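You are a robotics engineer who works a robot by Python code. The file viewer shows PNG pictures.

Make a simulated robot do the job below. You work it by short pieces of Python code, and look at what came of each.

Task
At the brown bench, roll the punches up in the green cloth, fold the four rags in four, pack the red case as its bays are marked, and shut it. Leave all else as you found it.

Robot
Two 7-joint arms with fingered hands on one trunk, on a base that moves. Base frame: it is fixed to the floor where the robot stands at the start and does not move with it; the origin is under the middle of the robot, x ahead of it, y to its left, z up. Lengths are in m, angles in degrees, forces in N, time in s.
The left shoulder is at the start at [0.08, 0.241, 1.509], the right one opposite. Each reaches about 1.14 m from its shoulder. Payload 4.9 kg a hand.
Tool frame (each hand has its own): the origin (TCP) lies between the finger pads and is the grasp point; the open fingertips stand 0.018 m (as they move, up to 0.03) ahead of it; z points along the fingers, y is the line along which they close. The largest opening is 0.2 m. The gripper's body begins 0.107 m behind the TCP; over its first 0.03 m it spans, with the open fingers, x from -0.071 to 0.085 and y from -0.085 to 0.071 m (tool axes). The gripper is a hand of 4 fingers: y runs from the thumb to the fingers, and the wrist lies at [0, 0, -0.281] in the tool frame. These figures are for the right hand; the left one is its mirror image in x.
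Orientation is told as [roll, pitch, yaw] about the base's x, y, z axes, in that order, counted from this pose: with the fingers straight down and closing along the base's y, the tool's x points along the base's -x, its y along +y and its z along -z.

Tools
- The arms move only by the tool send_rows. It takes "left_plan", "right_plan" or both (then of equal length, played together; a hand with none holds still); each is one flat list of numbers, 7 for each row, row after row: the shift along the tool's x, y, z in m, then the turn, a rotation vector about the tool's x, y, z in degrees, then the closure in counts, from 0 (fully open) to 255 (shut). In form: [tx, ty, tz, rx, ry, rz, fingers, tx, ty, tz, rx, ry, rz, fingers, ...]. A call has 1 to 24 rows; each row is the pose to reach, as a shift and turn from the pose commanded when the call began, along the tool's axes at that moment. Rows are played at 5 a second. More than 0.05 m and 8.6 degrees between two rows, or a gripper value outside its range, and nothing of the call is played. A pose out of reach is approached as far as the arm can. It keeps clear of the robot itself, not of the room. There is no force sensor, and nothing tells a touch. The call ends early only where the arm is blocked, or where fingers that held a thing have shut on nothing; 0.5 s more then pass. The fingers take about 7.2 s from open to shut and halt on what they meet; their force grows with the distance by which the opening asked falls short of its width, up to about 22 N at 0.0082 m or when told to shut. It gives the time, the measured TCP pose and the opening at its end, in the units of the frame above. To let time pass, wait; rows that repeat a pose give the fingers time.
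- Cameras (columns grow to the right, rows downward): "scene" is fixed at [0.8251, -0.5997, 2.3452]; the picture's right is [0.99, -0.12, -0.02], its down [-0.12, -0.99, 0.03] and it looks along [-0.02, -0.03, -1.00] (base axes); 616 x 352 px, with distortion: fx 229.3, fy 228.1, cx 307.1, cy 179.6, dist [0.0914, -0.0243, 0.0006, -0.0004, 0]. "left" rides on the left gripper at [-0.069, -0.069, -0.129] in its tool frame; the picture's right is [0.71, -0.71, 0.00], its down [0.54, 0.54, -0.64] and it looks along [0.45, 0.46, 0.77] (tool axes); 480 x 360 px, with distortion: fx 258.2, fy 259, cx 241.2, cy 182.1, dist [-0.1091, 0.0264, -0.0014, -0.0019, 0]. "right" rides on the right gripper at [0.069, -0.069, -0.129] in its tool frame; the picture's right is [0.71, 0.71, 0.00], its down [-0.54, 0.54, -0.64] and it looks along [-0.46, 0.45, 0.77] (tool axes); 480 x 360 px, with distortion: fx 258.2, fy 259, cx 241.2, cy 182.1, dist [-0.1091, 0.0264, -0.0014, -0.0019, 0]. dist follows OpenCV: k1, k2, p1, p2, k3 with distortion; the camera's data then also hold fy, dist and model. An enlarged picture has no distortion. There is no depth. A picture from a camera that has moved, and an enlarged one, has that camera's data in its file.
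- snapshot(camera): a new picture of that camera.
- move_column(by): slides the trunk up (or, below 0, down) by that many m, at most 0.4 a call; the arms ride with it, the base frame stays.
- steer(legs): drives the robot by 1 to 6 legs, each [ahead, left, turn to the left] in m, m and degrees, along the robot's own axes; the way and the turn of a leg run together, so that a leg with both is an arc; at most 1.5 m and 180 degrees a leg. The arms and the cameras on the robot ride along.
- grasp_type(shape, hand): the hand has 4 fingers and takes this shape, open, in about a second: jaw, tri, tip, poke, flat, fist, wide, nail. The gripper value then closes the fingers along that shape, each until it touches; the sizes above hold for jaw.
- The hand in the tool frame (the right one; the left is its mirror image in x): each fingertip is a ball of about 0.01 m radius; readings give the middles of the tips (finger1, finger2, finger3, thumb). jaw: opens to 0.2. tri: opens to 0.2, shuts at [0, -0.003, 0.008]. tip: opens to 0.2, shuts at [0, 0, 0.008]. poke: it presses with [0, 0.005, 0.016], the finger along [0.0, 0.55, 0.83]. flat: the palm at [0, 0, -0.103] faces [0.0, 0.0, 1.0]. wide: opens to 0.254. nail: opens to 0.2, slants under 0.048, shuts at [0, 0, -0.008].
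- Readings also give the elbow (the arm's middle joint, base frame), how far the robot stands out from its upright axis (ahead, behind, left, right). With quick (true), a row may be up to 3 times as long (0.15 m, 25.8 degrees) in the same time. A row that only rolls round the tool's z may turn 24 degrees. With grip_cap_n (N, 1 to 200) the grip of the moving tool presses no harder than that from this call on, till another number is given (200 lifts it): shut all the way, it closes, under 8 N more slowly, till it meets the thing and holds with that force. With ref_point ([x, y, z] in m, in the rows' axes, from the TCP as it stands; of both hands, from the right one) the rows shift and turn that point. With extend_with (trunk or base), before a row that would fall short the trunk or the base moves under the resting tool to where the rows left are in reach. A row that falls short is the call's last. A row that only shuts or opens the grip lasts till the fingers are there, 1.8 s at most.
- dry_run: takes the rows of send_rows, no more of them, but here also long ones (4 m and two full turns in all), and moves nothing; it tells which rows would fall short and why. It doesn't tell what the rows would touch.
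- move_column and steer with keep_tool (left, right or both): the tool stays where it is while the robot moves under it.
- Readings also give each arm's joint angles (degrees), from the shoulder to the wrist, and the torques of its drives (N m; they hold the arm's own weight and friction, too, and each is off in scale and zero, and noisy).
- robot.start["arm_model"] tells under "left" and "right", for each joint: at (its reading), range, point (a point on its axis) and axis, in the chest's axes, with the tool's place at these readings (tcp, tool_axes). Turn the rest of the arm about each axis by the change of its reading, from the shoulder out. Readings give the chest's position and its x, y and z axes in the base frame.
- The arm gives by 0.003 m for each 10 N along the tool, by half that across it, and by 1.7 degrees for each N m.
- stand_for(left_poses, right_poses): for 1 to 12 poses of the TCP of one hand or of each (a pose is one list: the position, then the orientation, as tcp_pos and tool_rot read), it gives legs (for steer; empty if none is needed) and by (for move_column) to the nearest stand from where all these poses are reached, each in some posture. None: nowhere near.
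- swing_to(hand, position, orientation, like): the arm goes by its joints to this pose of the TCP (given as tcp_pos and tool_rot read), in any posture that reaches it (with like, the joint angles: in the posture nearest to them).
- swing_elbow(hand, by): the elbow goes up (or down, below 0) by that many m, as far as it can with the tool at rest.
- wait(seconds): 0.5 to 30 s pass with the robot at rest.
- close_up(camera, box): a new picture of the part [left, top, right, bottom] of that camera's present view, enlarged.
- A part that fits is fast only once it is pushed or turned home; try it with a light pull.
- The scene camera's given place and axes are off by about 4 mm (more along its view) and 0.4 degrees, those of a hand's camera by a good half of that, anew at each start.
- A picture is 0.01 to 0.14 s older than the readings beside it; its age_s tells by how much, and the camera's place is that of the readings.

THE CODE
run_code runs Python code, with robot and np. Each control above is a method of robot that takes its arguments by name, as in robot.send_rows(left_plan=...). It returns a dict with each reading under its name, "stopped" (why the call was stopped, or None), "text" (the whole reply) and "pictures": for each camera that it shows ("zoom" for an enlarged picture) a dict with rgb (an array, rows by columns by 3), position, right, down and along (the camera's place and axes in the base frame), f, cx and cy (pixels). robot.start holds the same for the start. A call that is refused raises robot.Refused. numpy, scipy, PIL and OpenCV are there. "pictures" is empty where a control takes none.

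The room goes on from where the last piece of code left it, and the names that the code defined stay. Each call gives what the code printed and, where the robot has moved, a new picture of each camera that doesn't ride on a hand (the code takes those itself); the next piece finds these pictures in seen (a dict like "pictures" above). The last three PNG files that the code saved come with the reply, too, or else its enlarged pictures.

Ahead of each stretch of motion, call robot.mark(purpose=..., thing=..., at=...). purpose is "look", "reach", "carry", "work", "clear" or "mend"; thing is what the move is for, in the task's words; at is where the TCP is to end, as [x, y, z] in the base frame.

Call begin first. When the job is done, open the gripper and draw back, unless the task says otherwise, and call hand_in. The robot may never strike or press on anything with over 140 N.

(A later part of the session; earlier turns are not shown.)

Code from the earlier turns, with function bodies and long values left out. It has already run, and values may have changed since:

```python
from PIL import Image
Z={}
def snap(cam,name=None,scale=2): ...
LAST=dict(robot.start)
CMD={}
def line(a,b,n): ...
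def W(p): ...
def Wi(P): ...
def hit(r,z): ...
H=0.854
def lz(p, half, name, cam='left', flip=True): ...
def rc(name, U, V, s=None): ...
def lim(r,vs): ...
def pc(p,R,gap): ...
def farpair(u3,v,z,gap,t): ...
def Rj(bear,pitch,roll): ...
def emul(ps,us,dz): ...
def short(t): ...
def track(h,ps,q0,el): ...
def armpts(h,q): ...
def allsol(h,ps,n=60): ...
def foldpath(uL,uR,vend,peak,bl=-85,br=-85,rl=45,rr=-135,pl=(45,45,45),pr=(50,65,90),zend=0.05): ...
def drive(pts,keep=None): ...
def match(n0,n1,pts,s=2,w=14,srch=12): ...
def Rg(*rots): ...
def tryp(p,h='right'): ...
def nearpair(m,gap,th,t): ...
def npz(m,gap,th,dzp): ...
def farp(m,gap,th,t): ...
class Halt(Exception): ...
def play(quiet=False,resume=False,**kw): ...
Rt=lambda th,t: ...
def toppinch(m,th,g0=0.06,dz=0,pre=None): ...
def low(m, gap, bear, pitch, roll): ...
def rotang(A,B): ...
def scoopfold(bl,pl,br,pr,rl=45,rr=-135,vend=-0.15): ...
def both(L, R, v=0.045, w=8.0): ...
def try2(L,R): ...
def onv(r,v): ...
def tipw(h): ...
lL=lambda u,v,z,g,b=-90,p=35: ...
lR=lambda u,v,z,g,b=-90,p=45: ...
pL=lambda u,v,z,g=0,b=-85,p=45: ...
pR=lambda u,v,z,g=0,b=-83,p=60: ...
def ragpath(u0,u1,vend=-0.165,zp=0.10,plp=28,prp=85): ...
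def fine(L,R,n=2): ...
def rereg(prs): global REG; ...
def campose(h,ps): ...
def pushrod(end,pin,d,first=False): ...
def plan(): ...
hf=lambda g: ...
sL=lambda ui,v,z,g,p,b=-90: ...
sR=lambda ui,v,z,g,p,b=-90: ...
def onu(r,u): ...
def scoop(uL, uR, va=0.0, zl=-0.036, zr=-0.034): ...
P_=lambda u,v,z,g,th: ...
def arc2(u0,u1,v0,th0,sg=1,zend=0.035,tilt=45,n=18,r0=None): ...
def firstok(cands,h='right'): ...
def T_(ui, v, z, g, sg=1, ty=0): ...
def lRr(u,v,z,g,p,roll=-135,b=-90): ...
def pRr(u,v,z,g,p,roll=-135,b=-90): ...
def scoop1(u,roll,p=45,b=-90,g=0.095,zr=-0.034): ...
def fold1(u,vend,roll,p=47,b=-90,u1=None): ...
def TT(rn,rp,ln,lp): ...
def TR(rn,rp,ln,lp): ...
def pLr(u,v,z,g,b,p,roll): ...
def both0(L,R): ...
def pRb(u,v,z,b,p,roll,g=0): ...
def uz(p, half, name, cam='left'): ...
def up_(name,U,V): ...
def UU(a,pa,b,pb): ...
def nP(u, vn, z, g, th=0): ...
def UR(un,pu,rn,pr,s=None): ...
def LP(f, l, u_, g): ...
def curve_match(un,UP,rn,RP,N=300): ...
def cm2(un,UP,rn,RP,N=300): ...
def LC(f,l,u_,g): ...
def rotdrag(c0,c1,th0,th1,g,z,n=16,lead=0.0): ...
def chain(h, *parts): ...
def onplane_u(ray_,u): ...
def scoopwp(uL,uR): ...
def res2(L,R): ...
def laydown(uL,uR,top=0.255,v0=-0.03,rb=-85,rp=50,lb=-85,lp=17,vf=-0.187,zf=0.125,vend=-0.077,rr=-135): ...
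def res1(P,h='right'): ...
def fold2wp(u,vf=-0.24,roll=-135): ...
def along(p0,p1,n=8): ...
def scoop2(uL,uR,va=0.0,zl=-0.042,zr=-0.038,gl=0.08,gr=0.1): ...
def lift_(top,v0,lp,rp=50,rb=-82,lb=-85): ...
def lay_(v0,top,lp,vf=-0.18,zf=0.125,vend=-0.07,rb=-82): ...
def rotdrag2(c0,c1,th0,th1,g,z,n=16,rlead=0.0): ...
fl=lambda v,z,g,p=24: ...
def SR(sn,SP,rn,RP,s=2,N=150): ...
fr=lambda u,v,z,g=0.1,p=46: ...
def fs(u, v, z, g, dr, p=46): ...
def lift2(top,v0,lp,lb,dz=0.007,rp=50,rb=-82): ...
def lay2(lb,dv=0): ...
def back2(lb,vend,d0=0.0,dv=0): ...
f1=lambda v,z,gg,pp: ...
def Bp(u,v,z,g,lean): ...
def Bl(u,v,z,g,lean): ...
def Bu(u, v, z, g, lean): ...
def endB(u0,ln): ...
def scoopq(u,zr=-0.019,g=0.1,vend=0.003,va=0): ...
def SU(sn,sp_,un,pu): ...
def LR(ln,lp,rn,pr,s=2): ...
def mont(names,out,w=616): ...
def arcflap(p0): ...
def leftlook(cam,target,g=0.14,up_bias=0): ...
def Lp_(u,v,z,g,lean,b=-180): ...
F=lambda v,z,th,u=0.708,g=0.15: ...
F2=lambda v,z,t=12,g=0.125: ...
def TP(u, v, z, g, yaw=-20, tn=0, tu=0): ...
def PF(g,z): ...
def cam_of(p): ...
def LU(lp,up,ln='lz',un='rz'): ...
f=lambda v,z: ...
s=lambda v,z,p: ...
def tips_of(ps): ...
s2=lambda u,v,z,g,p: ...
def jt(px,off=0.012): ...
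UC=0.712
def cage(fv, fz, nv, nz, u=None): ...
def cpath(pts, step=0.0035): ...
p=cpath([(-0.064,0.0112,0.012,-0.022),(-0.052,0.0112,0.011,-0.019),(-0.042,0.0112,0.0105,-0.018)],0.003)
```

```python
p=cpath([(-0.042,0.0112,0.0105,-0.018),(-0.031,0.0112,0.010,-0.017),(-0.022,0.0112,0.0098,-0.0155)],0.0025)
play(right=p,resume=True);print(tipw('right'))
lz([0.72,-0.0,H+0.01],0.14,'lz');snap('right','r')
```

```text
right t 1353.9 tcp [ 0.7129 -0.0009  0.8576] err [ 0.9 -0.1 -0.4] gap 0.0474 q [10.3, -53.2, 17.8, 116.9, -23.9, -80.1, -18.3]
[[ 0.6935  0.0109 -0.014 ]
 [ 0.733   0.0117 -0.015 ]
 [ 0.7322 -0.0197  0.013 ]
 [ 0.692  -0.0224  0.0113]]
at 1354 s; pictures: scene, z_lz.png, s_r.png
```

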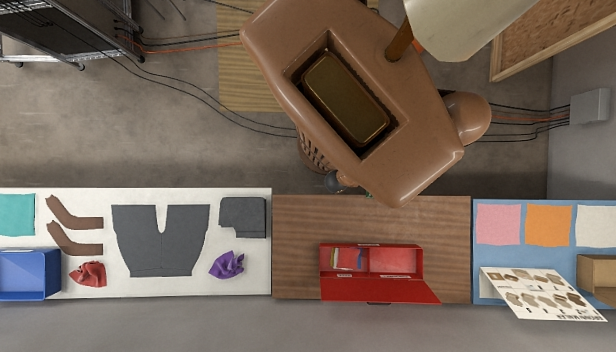

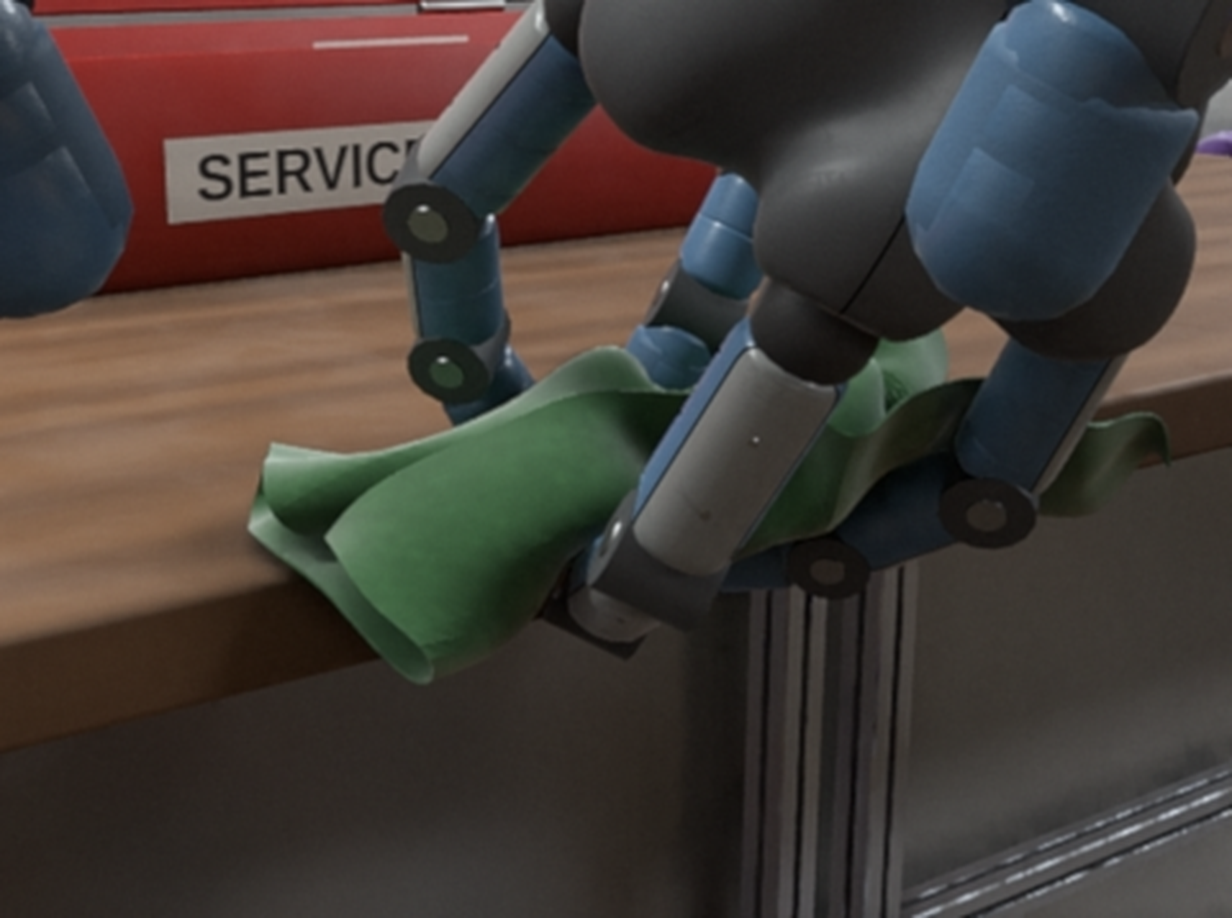

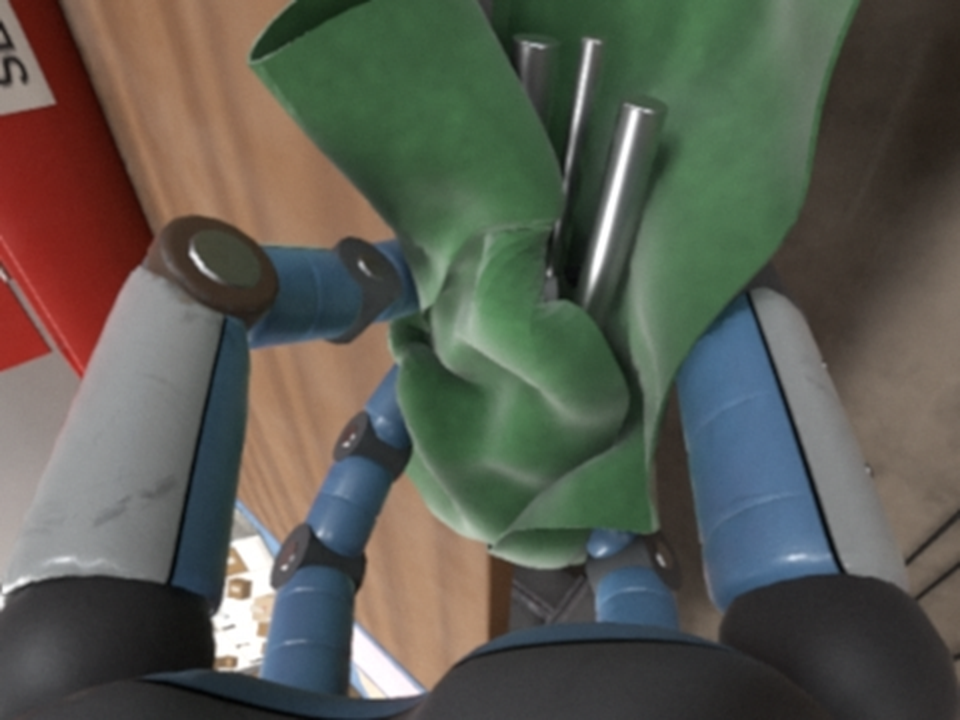

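```python
z=robot.close_up(camera='right',box=[200,0,400,150])['pictures']['zoom'];Z['rz']=z;z['Wd']=1232
Image.fromarray(z['rgb']).resize((1232,924),Image.LANCZOS).save('z_rz.png')
print(campose('right',CMD['right']))
lz([0.80,0.01,H-0.0],0.06,'lz2')
for px in [(645,108),(592,40),(537,42),(590,310),(550,285)]:
    o,d=rc('r',px[0],px[1],2);o2=Wi(o+d);o=Wi(o);d=o2-o
    print(px,[(o+d*(H+zz_-o[2])/d[2]-[0,0,H]).round(3).tolist() for zz_ in (0.0,0.01,0.02,0.03)])
```

```text
(array([0.614, 0.082, 0.103]), array([ 0.64, -0.5 , -0.59]))
(645, 108) [[0.637, 0.038, 0.0], [0.635, 0.043, 0.01], [0.632, 0.047, 0.02], [0.63, 0.052, 0.03]]
(592, 40) [[0.627, 0.025, 0.0], [0.625, 0.031, 0.01], [0.624, 0.037, 0.02], [0.622, 0.042, 0.03]]
(537, 42) [[0.628, 0.012, 0.0], [0.627, 0.019, 0.01], [0.625, 0.026, 0.02], [0.624, 0.033, 0.03]]
(590, 310) [[0.686, 0.033, 0.0], [0.679, 0.038, 0.01], [0.672, 0.043, 0.02], [0.664, 0.048, 0.03]]
(550, 285) [[0.684, 0.02, 0.0], [0.677, 0.027, 0.01], [0.67, 0.033, 0.02], [0.663, 0.039, 0.03]]
at 1354 s; pictures: z_rz.png, z_lz2.png
```

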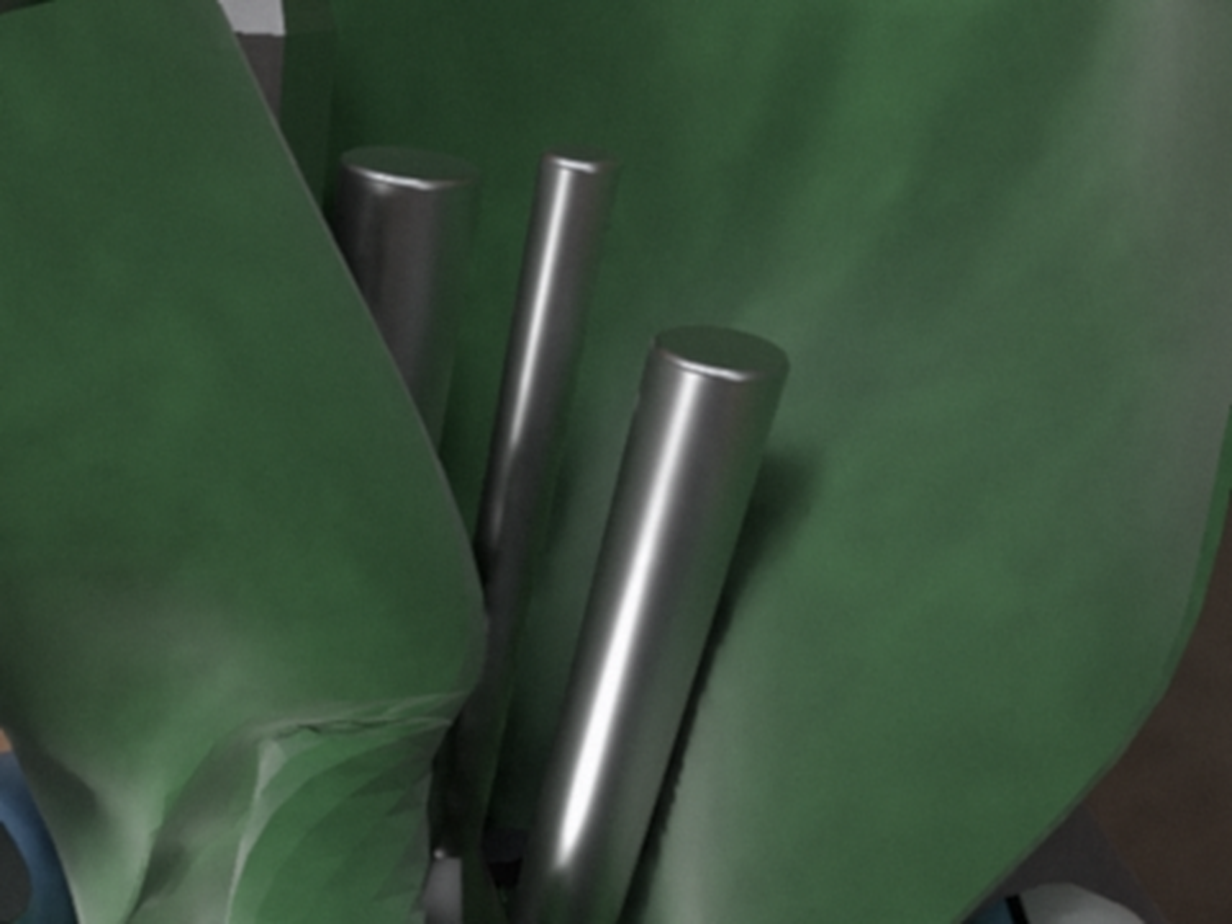

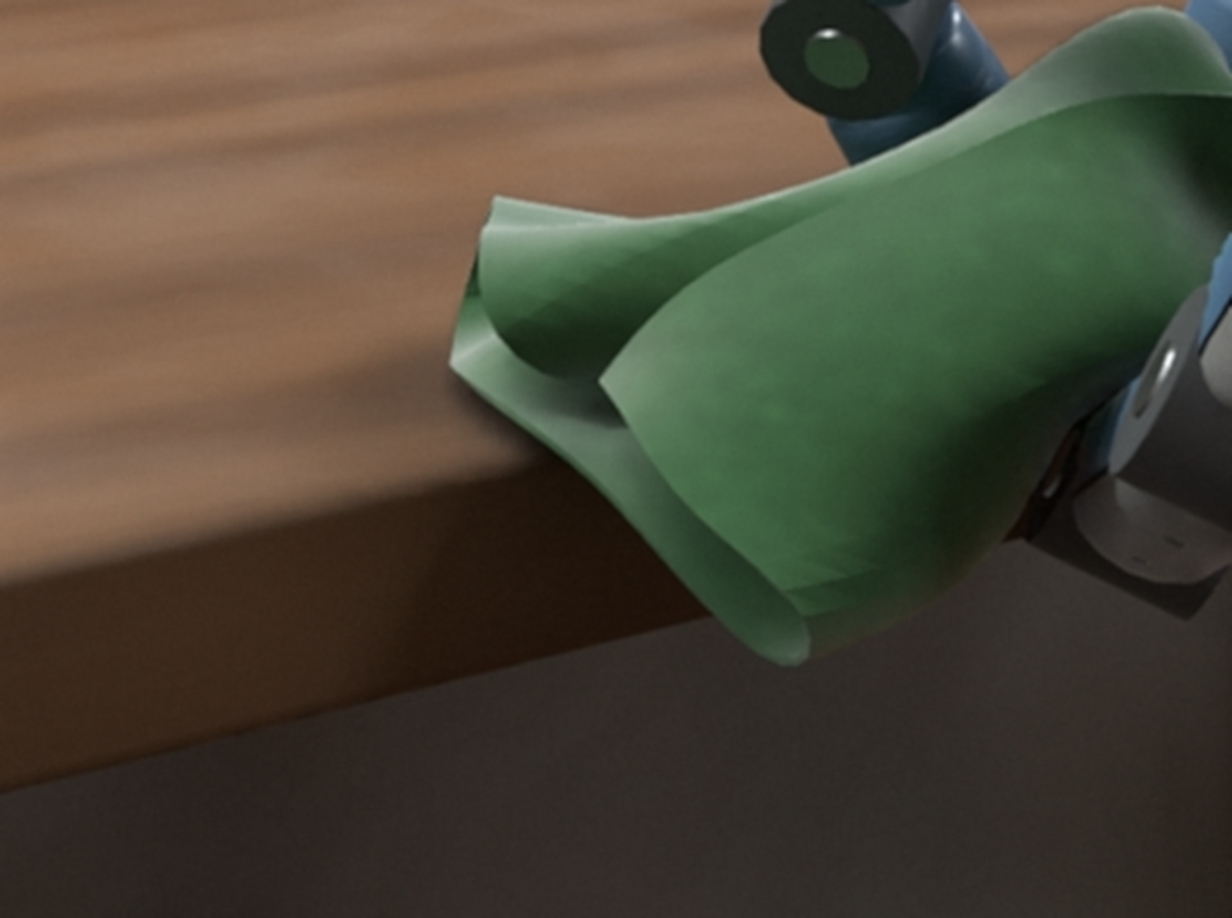

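```python
p=cpath([(-0.022,0.0112,0.0098,-0.0155),(-0.015,0.0118,0.0105,-0.0125)],0.002)
p+=line(p[-1],pRr(UC,0.001,0.004,0.018,47),6)
play(right=p,resume=True,grip_cap_n=20);print(tipw('right'))
lz([0.72,-0.0,H+0.01],0.14,'lz');snap('right','r')
```

```text
right t 1356.5 tcp [0.713  0.0063 0.8622] err [ 0.9 -0.3 -1.7] gap 0.0315 q [10.6, -52.2, 15.6, 116.5, -28.3, -82.9, -16.9]
[[ 0.7044  0.0143 -0.0039]
 [ 0.7214  0.0123  0.0004]
 [ 0.7208 -0.0038  0.0152]
 [ 0.7006 -0.0053  0.0141]]
at 1358 s; pictures: scene, z_lz.png, s_r.png
```

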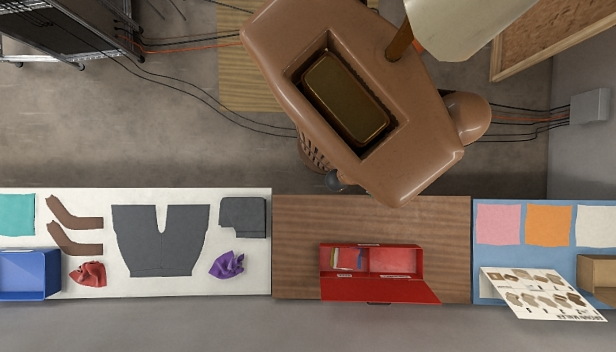

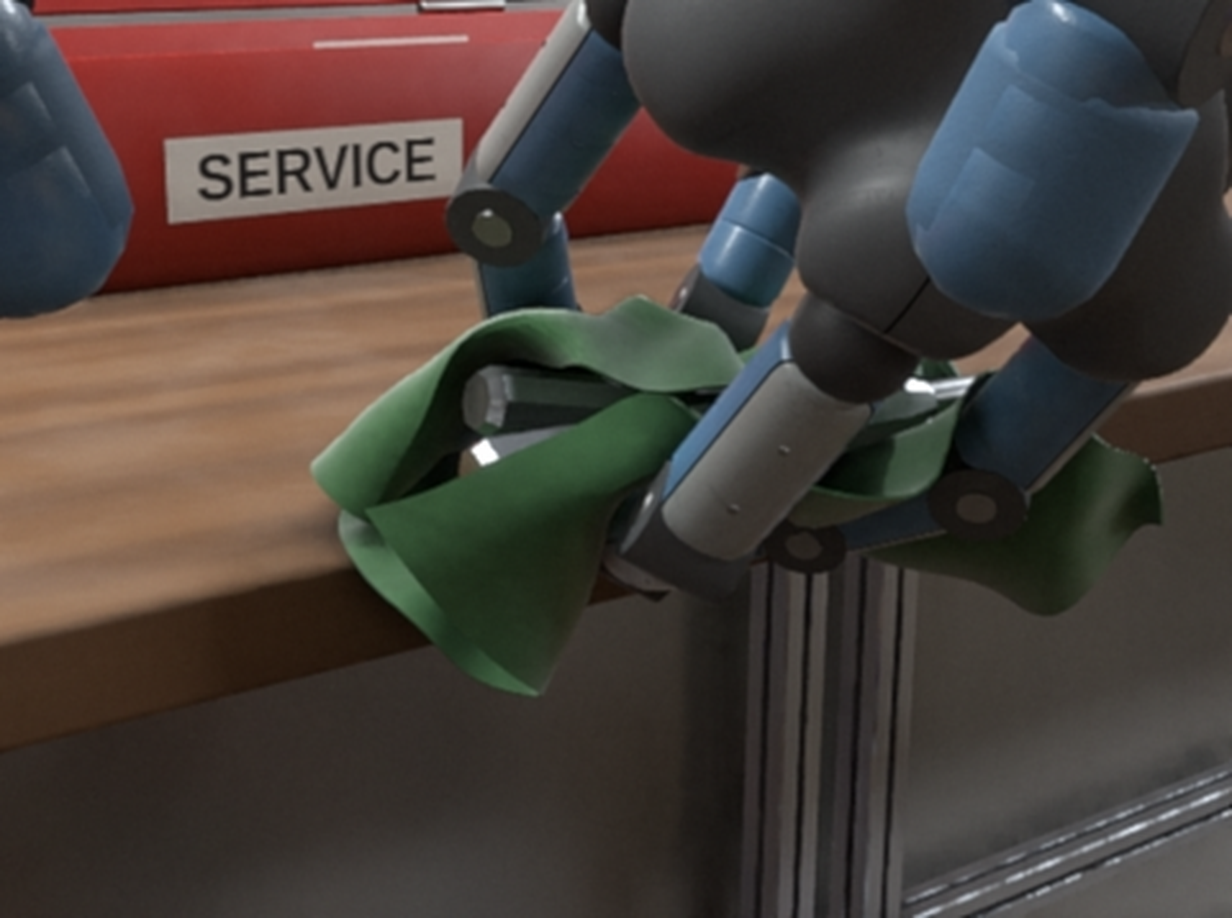

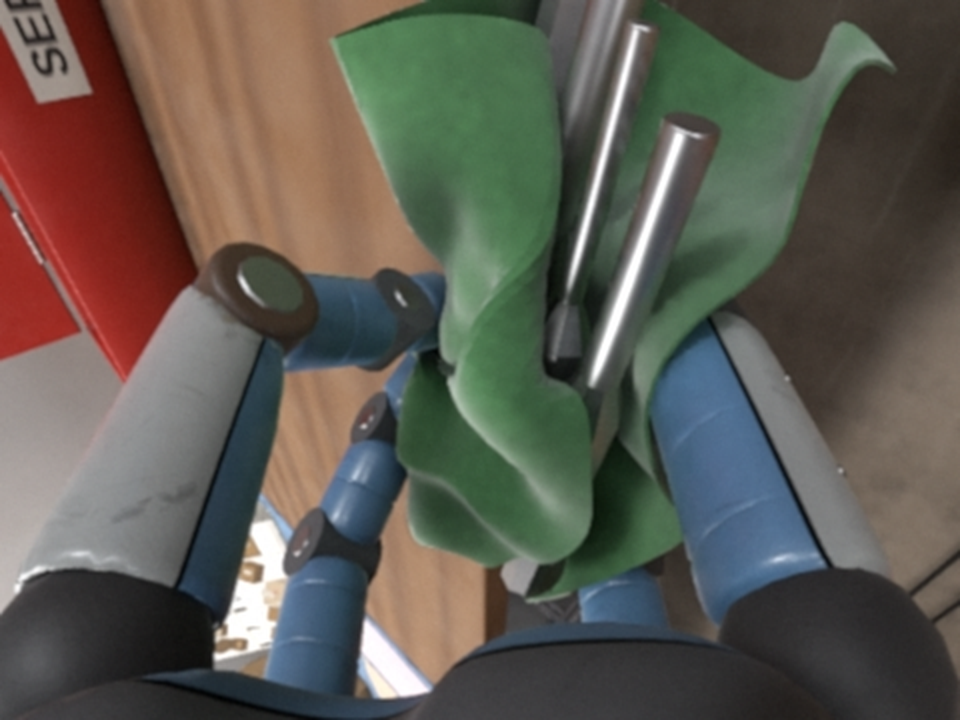

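```python
lz([0.72,0.02,H+0.0],0.12,'lz');snap('right','r')
z=robot.close_up(camera='right',box=[200,0,400,150])['pictures']['zoom'];Z['rz']=z;z['Wd']=1232
Image.fromarray(z['rgb']).resize((1232,924),Image.LANCZOS).save('z_rz.png')
print(campose('right',CMD['right']))
for px in [(692,125),(643,28),(565,340),(600,390),(525,572),(575,10),(620,5)]:
    o,d=rc('r',px[0],px[1],2);o2=Wi(o+d);o=Wi(o);d=o2-o
    print(px,[(o+d*(H+zz_-o[2])/d[2]-[0,0,H]).round(3).tolist() for zz_ in (-0.02,0.0,0.02,0.04)])
```

```text
(array([0.614, 0.094, 0.104]), array([ 0.64, -0.53, -0.56]))
(692, 125) [[0.644, 0.047, -0.02], [0.639, 0.055, 0.0], [0.634, 0.063, 0.02], [0.629, 0.071, 0.04]]
(643, 28) [[0.626, 0.031, -0.02], [0.624, 0.041, 0.0], [0.622, 0.052, 0.02], [0.62, 0.063, 0.04]]
(565, 340) [[0.72, 0.02, -0.02], [0.702, 0.032, 0.0], [0.684, 0.045, 0.02], [0.667, 0.057, 0.04]]
(600, 390) [[0.733, 0.036, -0.02], [0.713, 0.046, 0.0], [0.693, 0.056, 0.02], [0.673, 0.065, 0.04]]
(525, 572) [[0.887, 0.014, -0.02], [0.842, 0.027, 0.0], [0.796, 0.041, 0.02], [0.751, 0.054, 0.04]]
(575, 10) [[0.624, 0.012, -0.02], [0.622, 0.026, 0.0], [0.62, 0.039, 0.02], [0.619, 0.053, 0.04]]
(620, 5) [[0.622, 0.024, -0.02], [0.621, 0.036, 0.0], [0.619, 0.048, 0.02], [0.618, 0.059, 0.04]]
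at 1358 s; pictures: z_lz.png, s_r.png, z_rz.png
```

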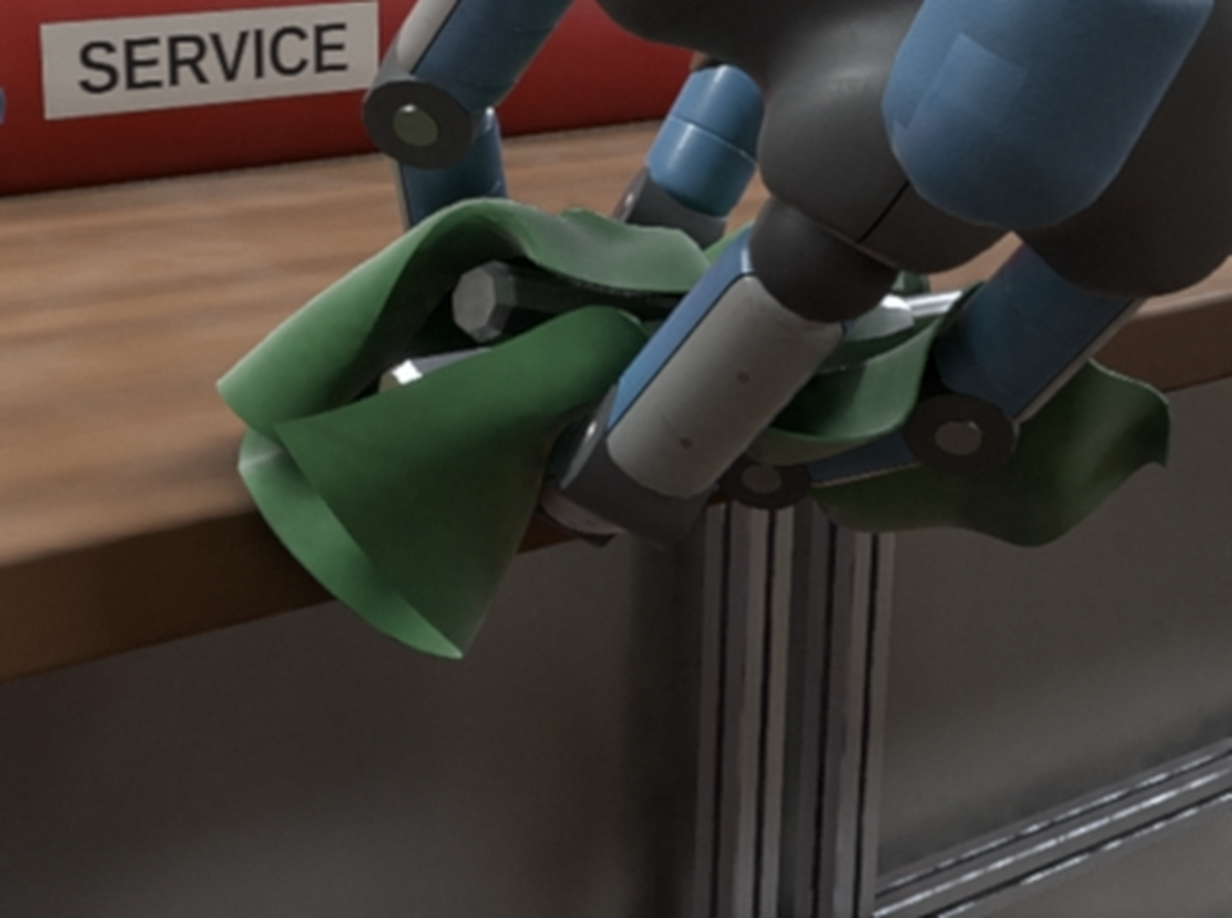

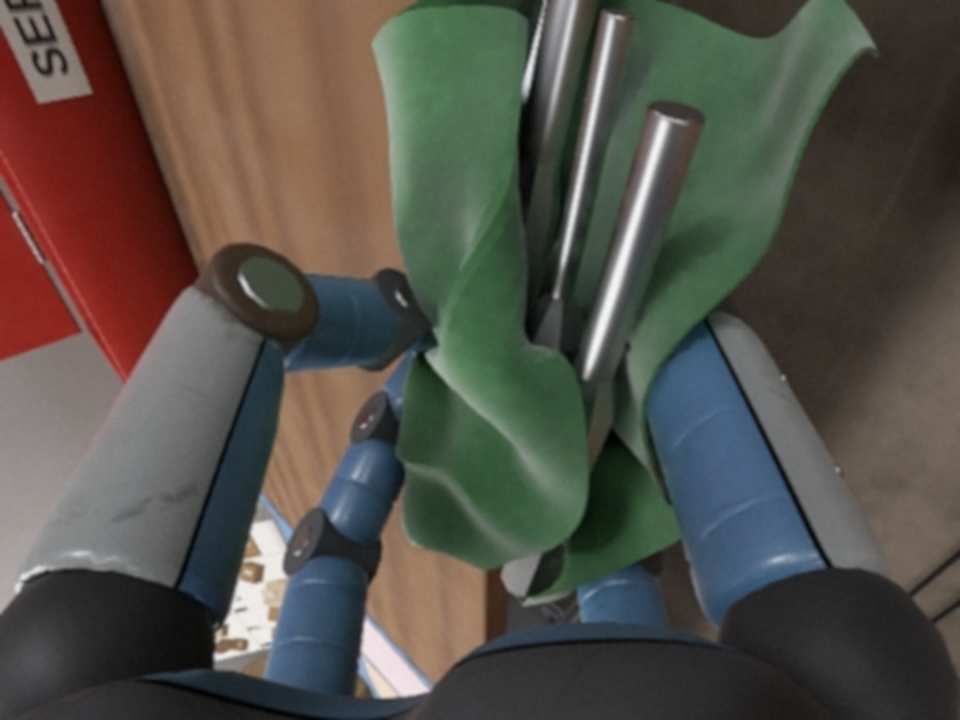

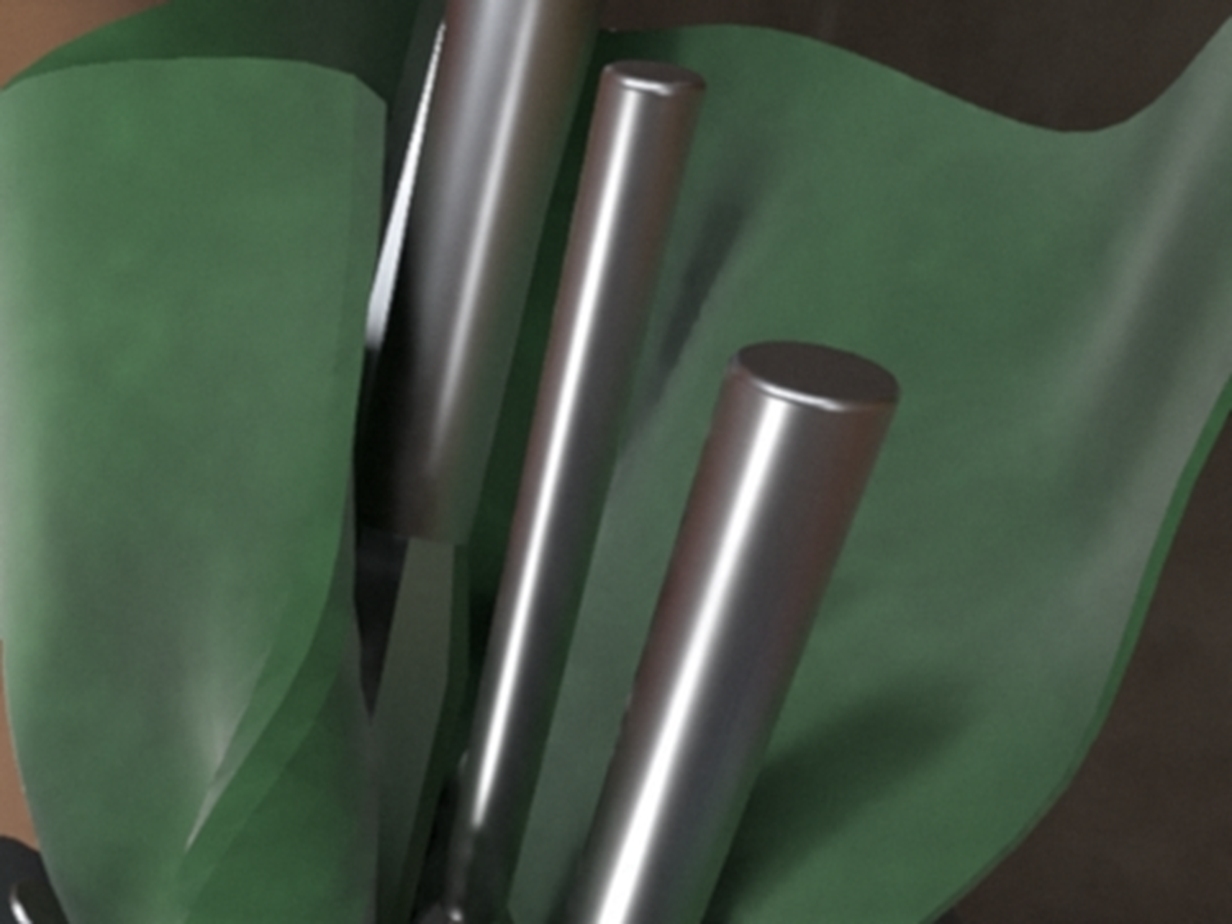

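```python
robot.mark(purpose='carry',thing='punch roll to its bay',at=W([0.758,-0.44,H+0.02]).tolist())
GG=0.018
C=lambda u,v,z,lean,g=None:pRr(u,v,z,GG if g is None else g,90-lean)
p=firstok([[(C(UC,0.001,0.010,43),2),(C(UC,-0.002,0.032,42),4),(C(UC,-0.02,0.04,41),3),(C(UC,-0.10,0.04,40),7),(C(UC,-0.115,0.038,40),3)]])
play(right=p,resume=False);print(tipw('right'))
lz([0.72,-0.08,H+0.04],0.13,'lz');snap('right','r')
```

```text
cand 0 19
right t 1362.6 tcp [ 0.7129 -0.11    0.8971] err [ 0.9 -0.2 -1. ] gap 0.027 q [12.5, -56.1, 31.9, 117.4, -14.3, -73.2, -30.8]
[[ 0.7062 -0.1044  0.0372]
 [ 0.7217 -0.1037  0.0355]
 [ 0.7211 -0.1209  0.048 ]
 [ 0.7011 -0.1214  0.0467]]
at 1363 s; pictures: scene, z_lz.png, s_r.png
```

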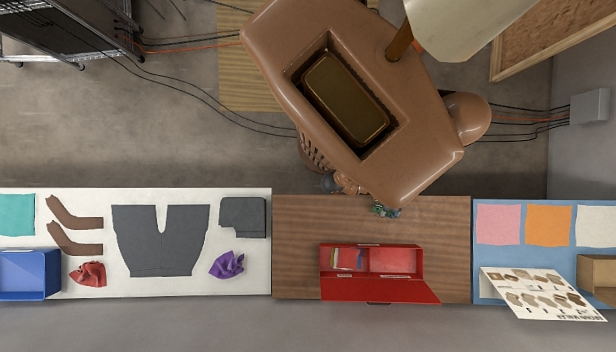

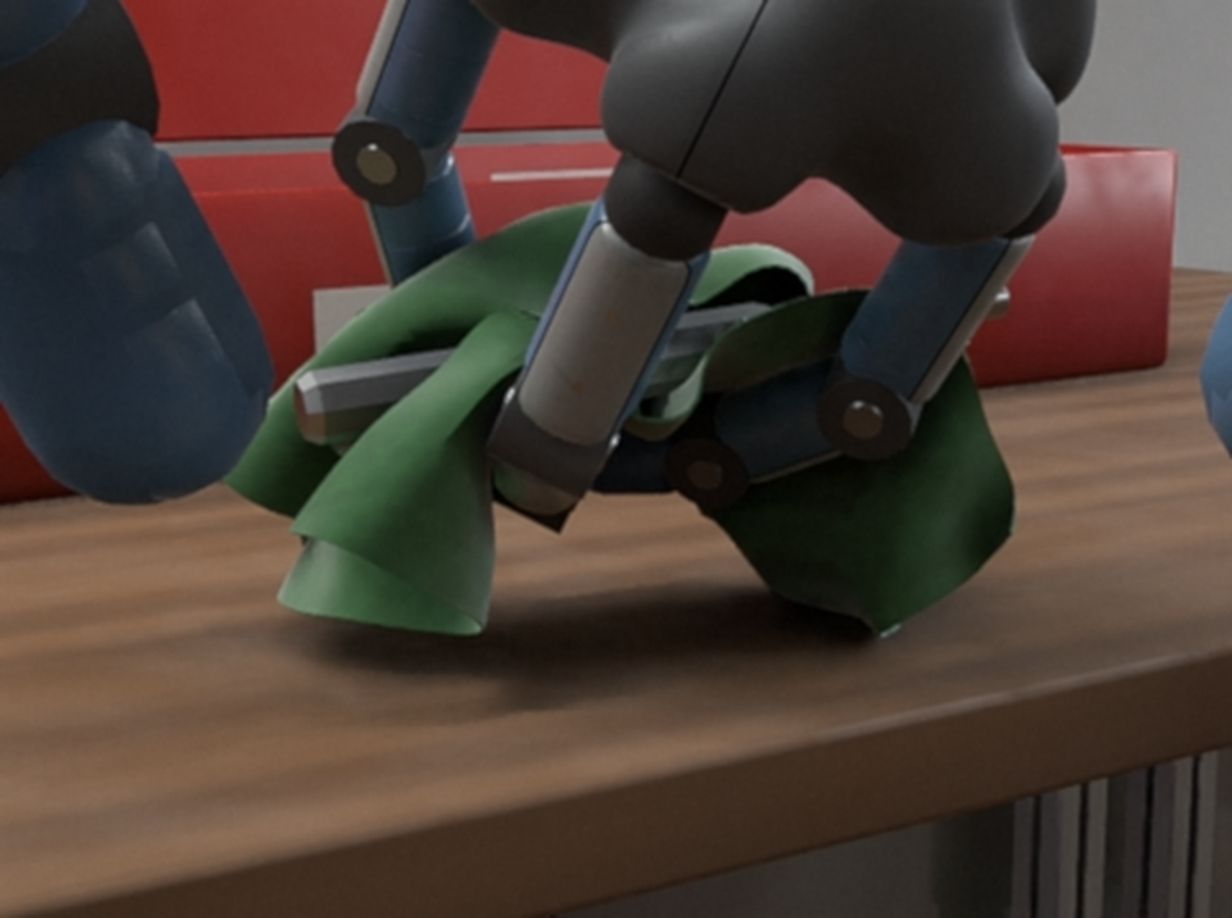

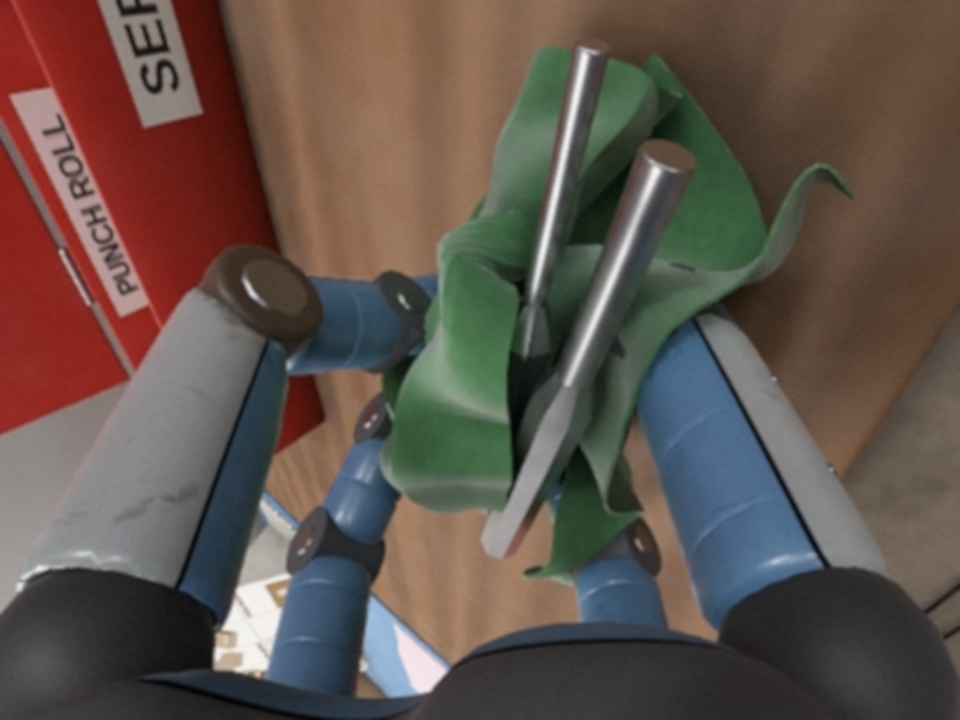

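```python
snap('left','l')
z=robot.close_up(camera='scene',box=[270,130,430,222])['pictures']['zoom'];Z['sz']=z
Image.fromarray(z['rgb']).resize((1232,int(1232*z['rgb'].shape[0]/z['rgb'].shape[1])),Image.LANCZOS).save('z_sz.png')
print(LAST['right_joint torques'] if 'right_joint torques' in LAST else [k for k in LAST])
```

```text
[-1.03, -18.31, 4.86, 7.93, -1.62, -0.62, 0.09]
at 1363 s; pictures: s_l.png, z_sz.png
```

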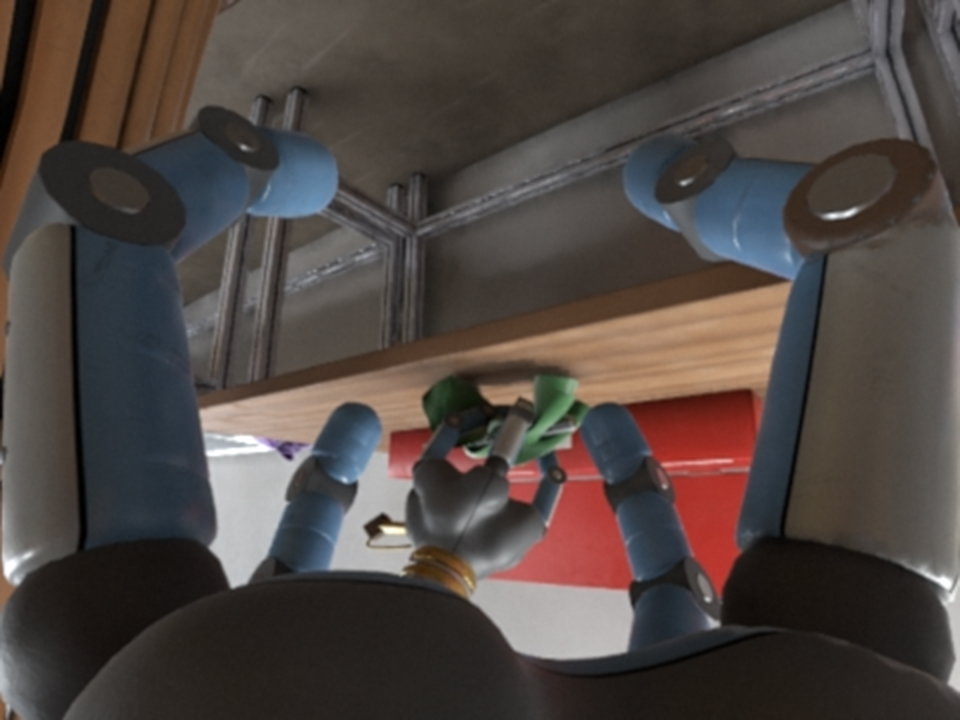

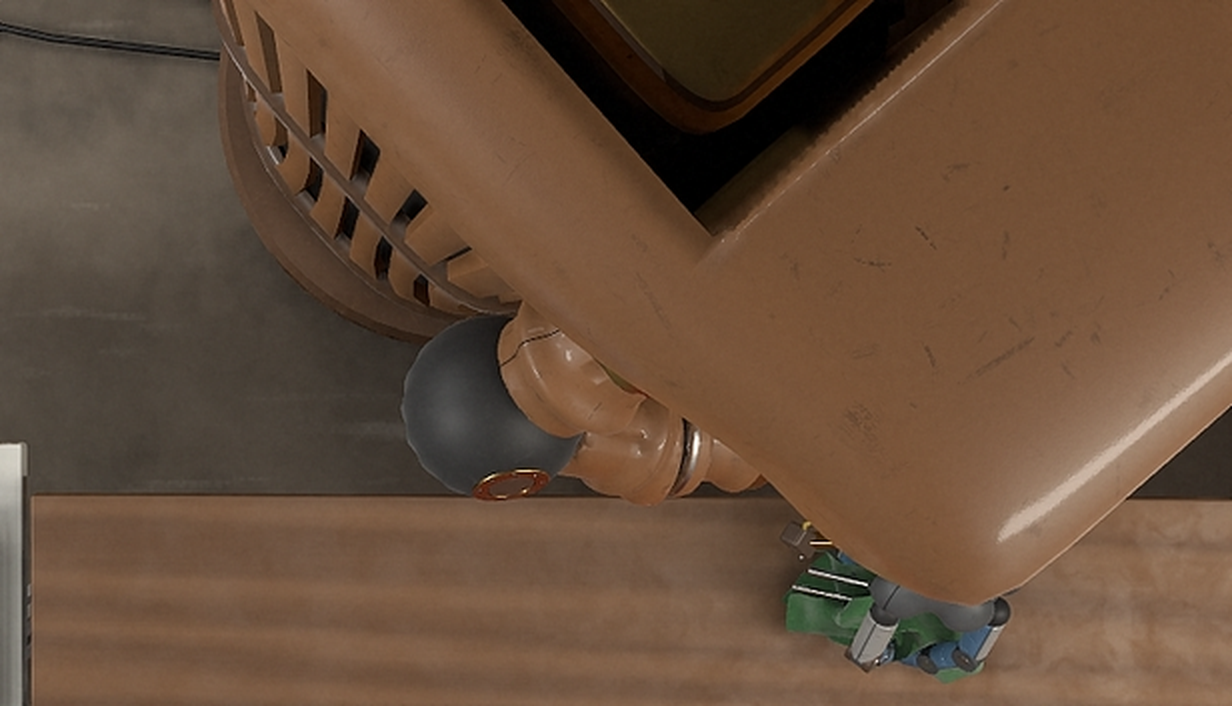

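```python
robot.mark(purpose='mend',thing='set the cloth and two punches down on the bench',at=W([UC,-0.14,H+0.012]).tolist())
p=firstok([[(C(UC,-0.125,0.028,32),3),(C(UC,-0.138,0.016,18),3),(C(UC,-0.142,0.0135,10),2),(C(UC,-0.138,0.012,4,0.07),10),(C(UC,-0.13,0.011,0,0.13),10)]])
play(right=p,resume=True);print(tipw('right'))
lz([0.72,-0.12,H+0.02],0.15,'lz');snap('right','r')
```

```text
cand 0 28
right t 1369.3 tcp [ 0.7127 -0.1305  0.8724] err [ 0.6 -0.5 -0.6] gap 0.1293 q [8.5, -52.4, 59.2, 103.4, 44.6, -75.0, -71.1]
[[ 0.6602 -0.0788  0.0104]
 [ 0.765  -0.0781  0.0098]
 [ 0.7651 -0.1827  0.0107]
 [ 0.6608 -0.1828  0.0091]]
at 1369 s; pictures: scene, z_lz.png, s_r.png
```

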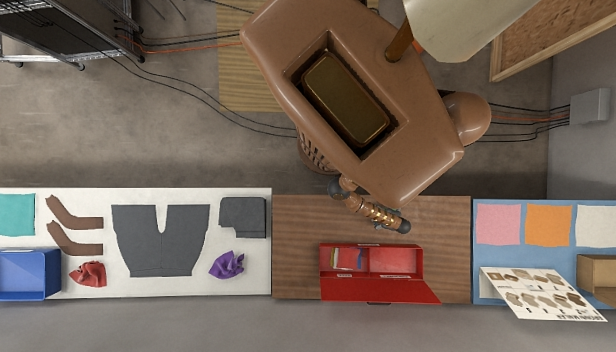

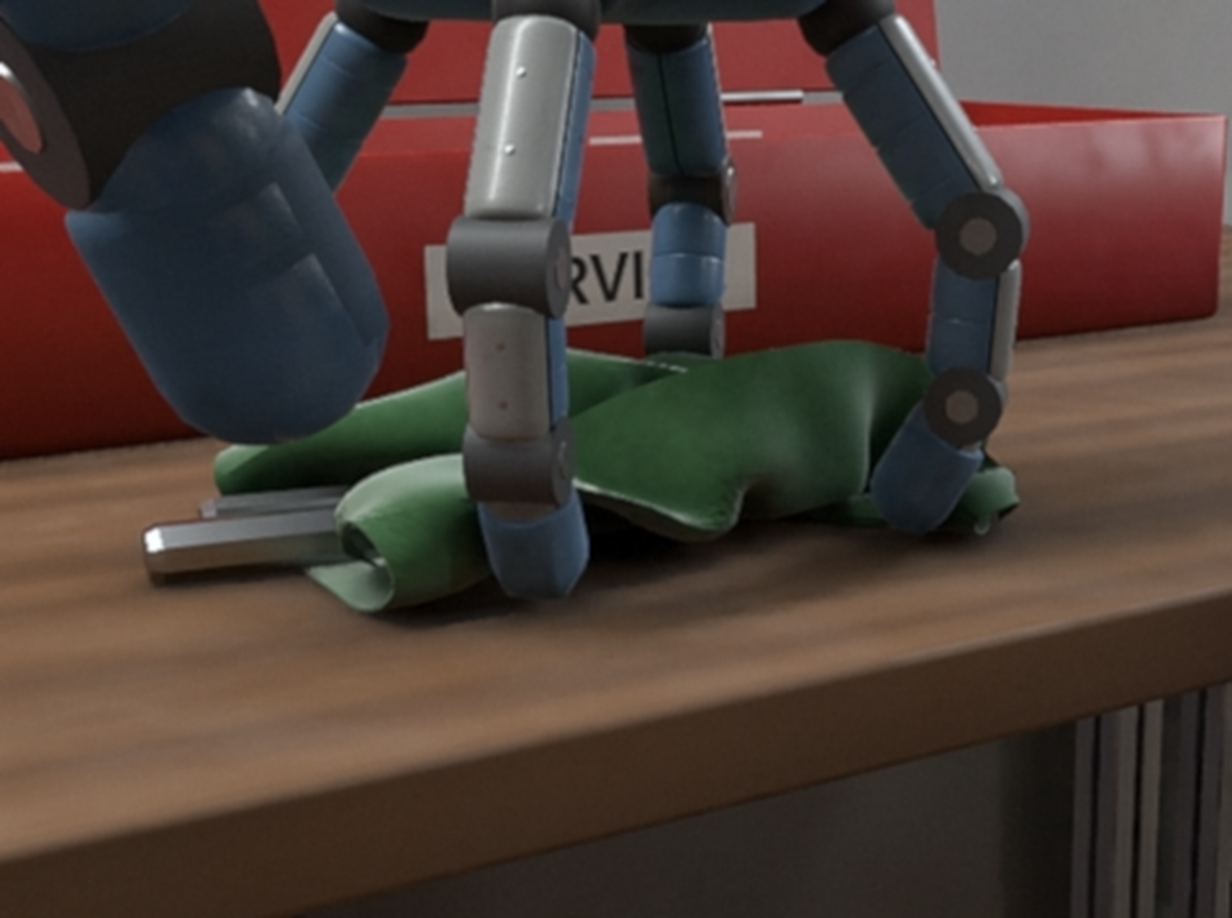

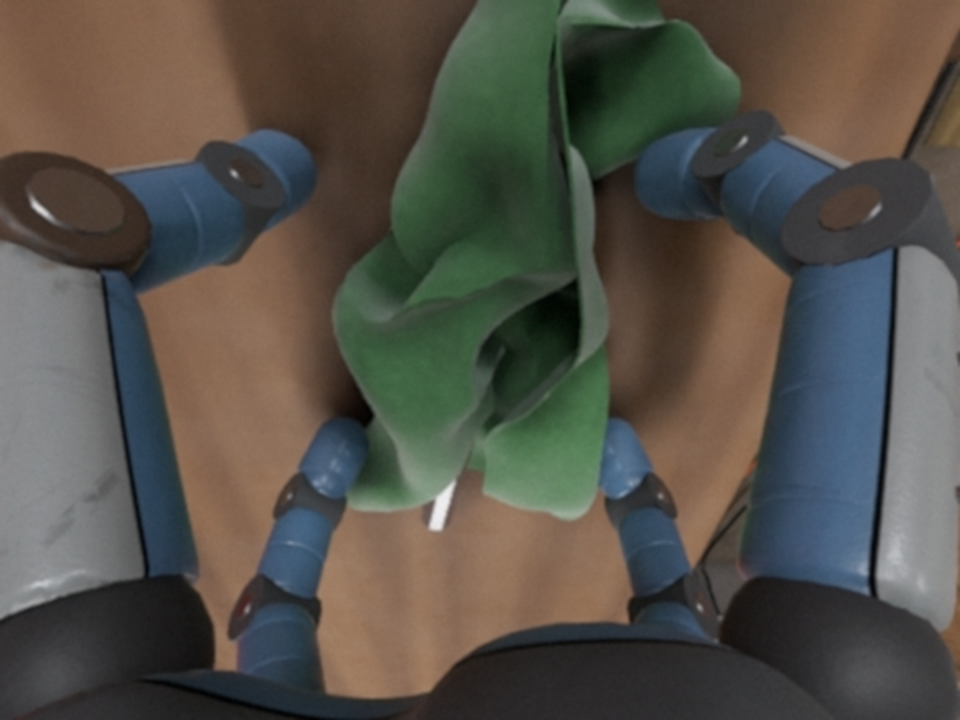

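```python
robot.mark(purpose='mend',thing='find the two fallen punches',at=W([0.72,-0.12,H+0.12]).tolist())
pr=firstok([[C(UC,-0.13,0.06,0,0.135),C(0.72,-0.12,0.12,10,0.135)]])
pl=firstok([[leftlook((0.98,0.22,0.10),(0.55,0.03,-0.854),0.2)],[leftlook((1.0,0.3,0.13),(0.55,0.03,-0.854),0.2)]],'left')
print(tips_of(pl[-1]).round(3))
play(right=pr,left=pl,resume=True)
snap('left','l')
```

```text
cand 0 4
['left hand would fall short: row 6, 7, 8 (row 6: the arm is stretched; short by 0.009 m and 3.0 degrees; the last pose is in reach with the trunk moved'] left hand would fall short: row 6, 7, 8 (row 6: the arm is stretched; short by 0.009 m and 3.0 degrees; the last pose is in reach with the trunk moved by -0.05 m; with extend_with the robot looks for a place from which the rows are in reach)
cand 1 7
[[ 0.918  0.159 -0.039]
 [ 0.838  0.291 -0.04 ]
 [ 0.968  0.37  -0.009]
 [ 1.048  0.237 -0.008]]
left t 1371.6 tcp [0.9397 0.2636 0.8388] err [-1.6  0.3  1. ] gap 0.1995 q [-59.9, 47.5, -61.8, 34.9, 31.5, -67.4, -138.7]
right t 1371.6 tcp [ 0.7204 -0.1191  0.9817] err [ 0.3 -0.5 -0.2] gap 0.135 q [14.3, -55.5, 59.6, 122.8, 35.9, -83.9, -63.0]
at 1372 s; pictures: scene, s_l.png
```

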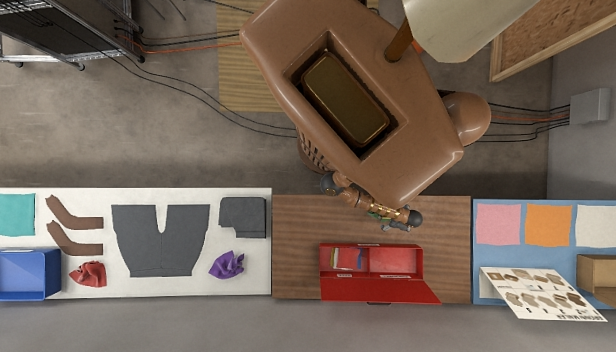

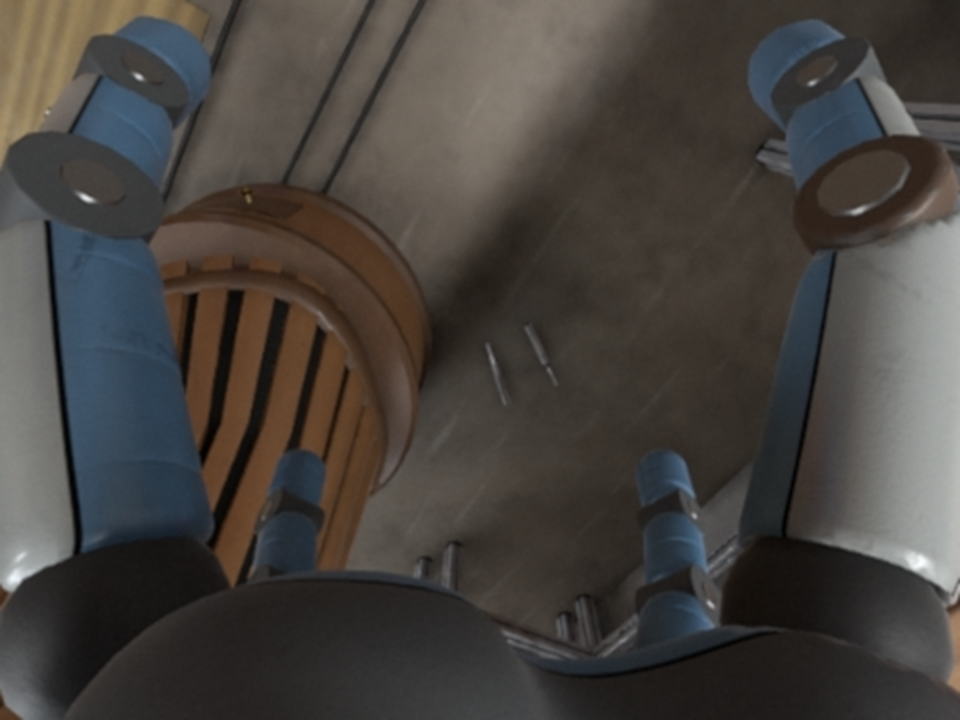

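```python
z=robot.close_up(camera='left',box=[220,150,300,210])['pictures']['zoom'];Z['fz']=z
Image.fromarray(z['rgb']).resize((1232,924),Image.LANCZOS).save('z_fz.png')
for px in [(488,344),(506,403),(528,325),(556,385),(430,340),(400,262),(330,198),(420,385)]:
    print(px,Wi(hit(rc('l',px[0],px[1],2),0.0065)).round(3))
print(LAST['text'])
```

```text
(488, 344) [0.6   0.039 0.006]
(506, 403) [ 0.495 -0.072  0.006]
(528, 325) [ 0.68  -0.009  0.006]
(556, 385) [ 0.592 -0.142  0.006]
(430, 340) [0.545 0.148 0.006]
(400, 262) [0.663 0.279 0.006]
(330, 198) [0.705 0.448 0.006]
(420, 385) [0.437 0.115 0.006]
time_s: 1371.6
left_tcp_pos: [1.552, -0.5664, 0.8388]
left_tool_rot: [-8.6, -8.1, 70.2]
left_finger_gap: 0.1995
left_shape: jaw
left_fingertips: [[-0.1098, 0.0005, 0.0079], [0.0006, 0.1103, 0.0079], [0.1102, 0.0004, 0.0086], [-0.0001, -0.1091, 0.0076]]
left_joint angles: [-59.9, 47.5, -61.8, 34.9, 31.5, -67.4, -138.7]
left_joint torques: [-0.84, 39.11, 5.85, 10.04, -0.46, 0.31, 0.13]
left_elbow: [1.269, -0.287, 1.29]
right_tcp_pos: [1.2894, -0.9208, 0.9817]
right_tool_rot: [-6.8, -7.2, -51.2]
right_finger_gap: 0.135
right_shape: jaw
right_fingertips: [[0.0774, 0.0003, 0.008], [0.0001, 0.077, 0.0082], [-0.0767, 0.0003, 0.0083], [0.0012, -0.0773, 0.0088]]
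right_joint angles: [14.3, -55.5, 59.6, 122.8, 35.9, -83.9, -63.0]
right_joint torques: [-0.9, -19.04, 6.82, 6.77, -0.37, -0.14, 0.05]
right_elbow: [0.933, -0.667, 1.307]
left joints allow a turn about the tool's z of: [40.0, -330.0]
right joints allow a turn about the tool's z of: [0.0, -120.0]
trunk travel left (down, up): [-0.596, 0.244]
robot x, y, heading: [1.0452, -0.3573, 35.4]
stands out: [0.4, 0.37, 0.35, 0.7]
chest position: [1.0497, -0.3587, 1.5778]
chest axes: [[0.8141, 0.5807, 0.0001], [-0.5807, 0.8141, 0.0029], [0.0016, -0.0024, 1.0]]
at 1372 s; pictures: z_fz.png
```

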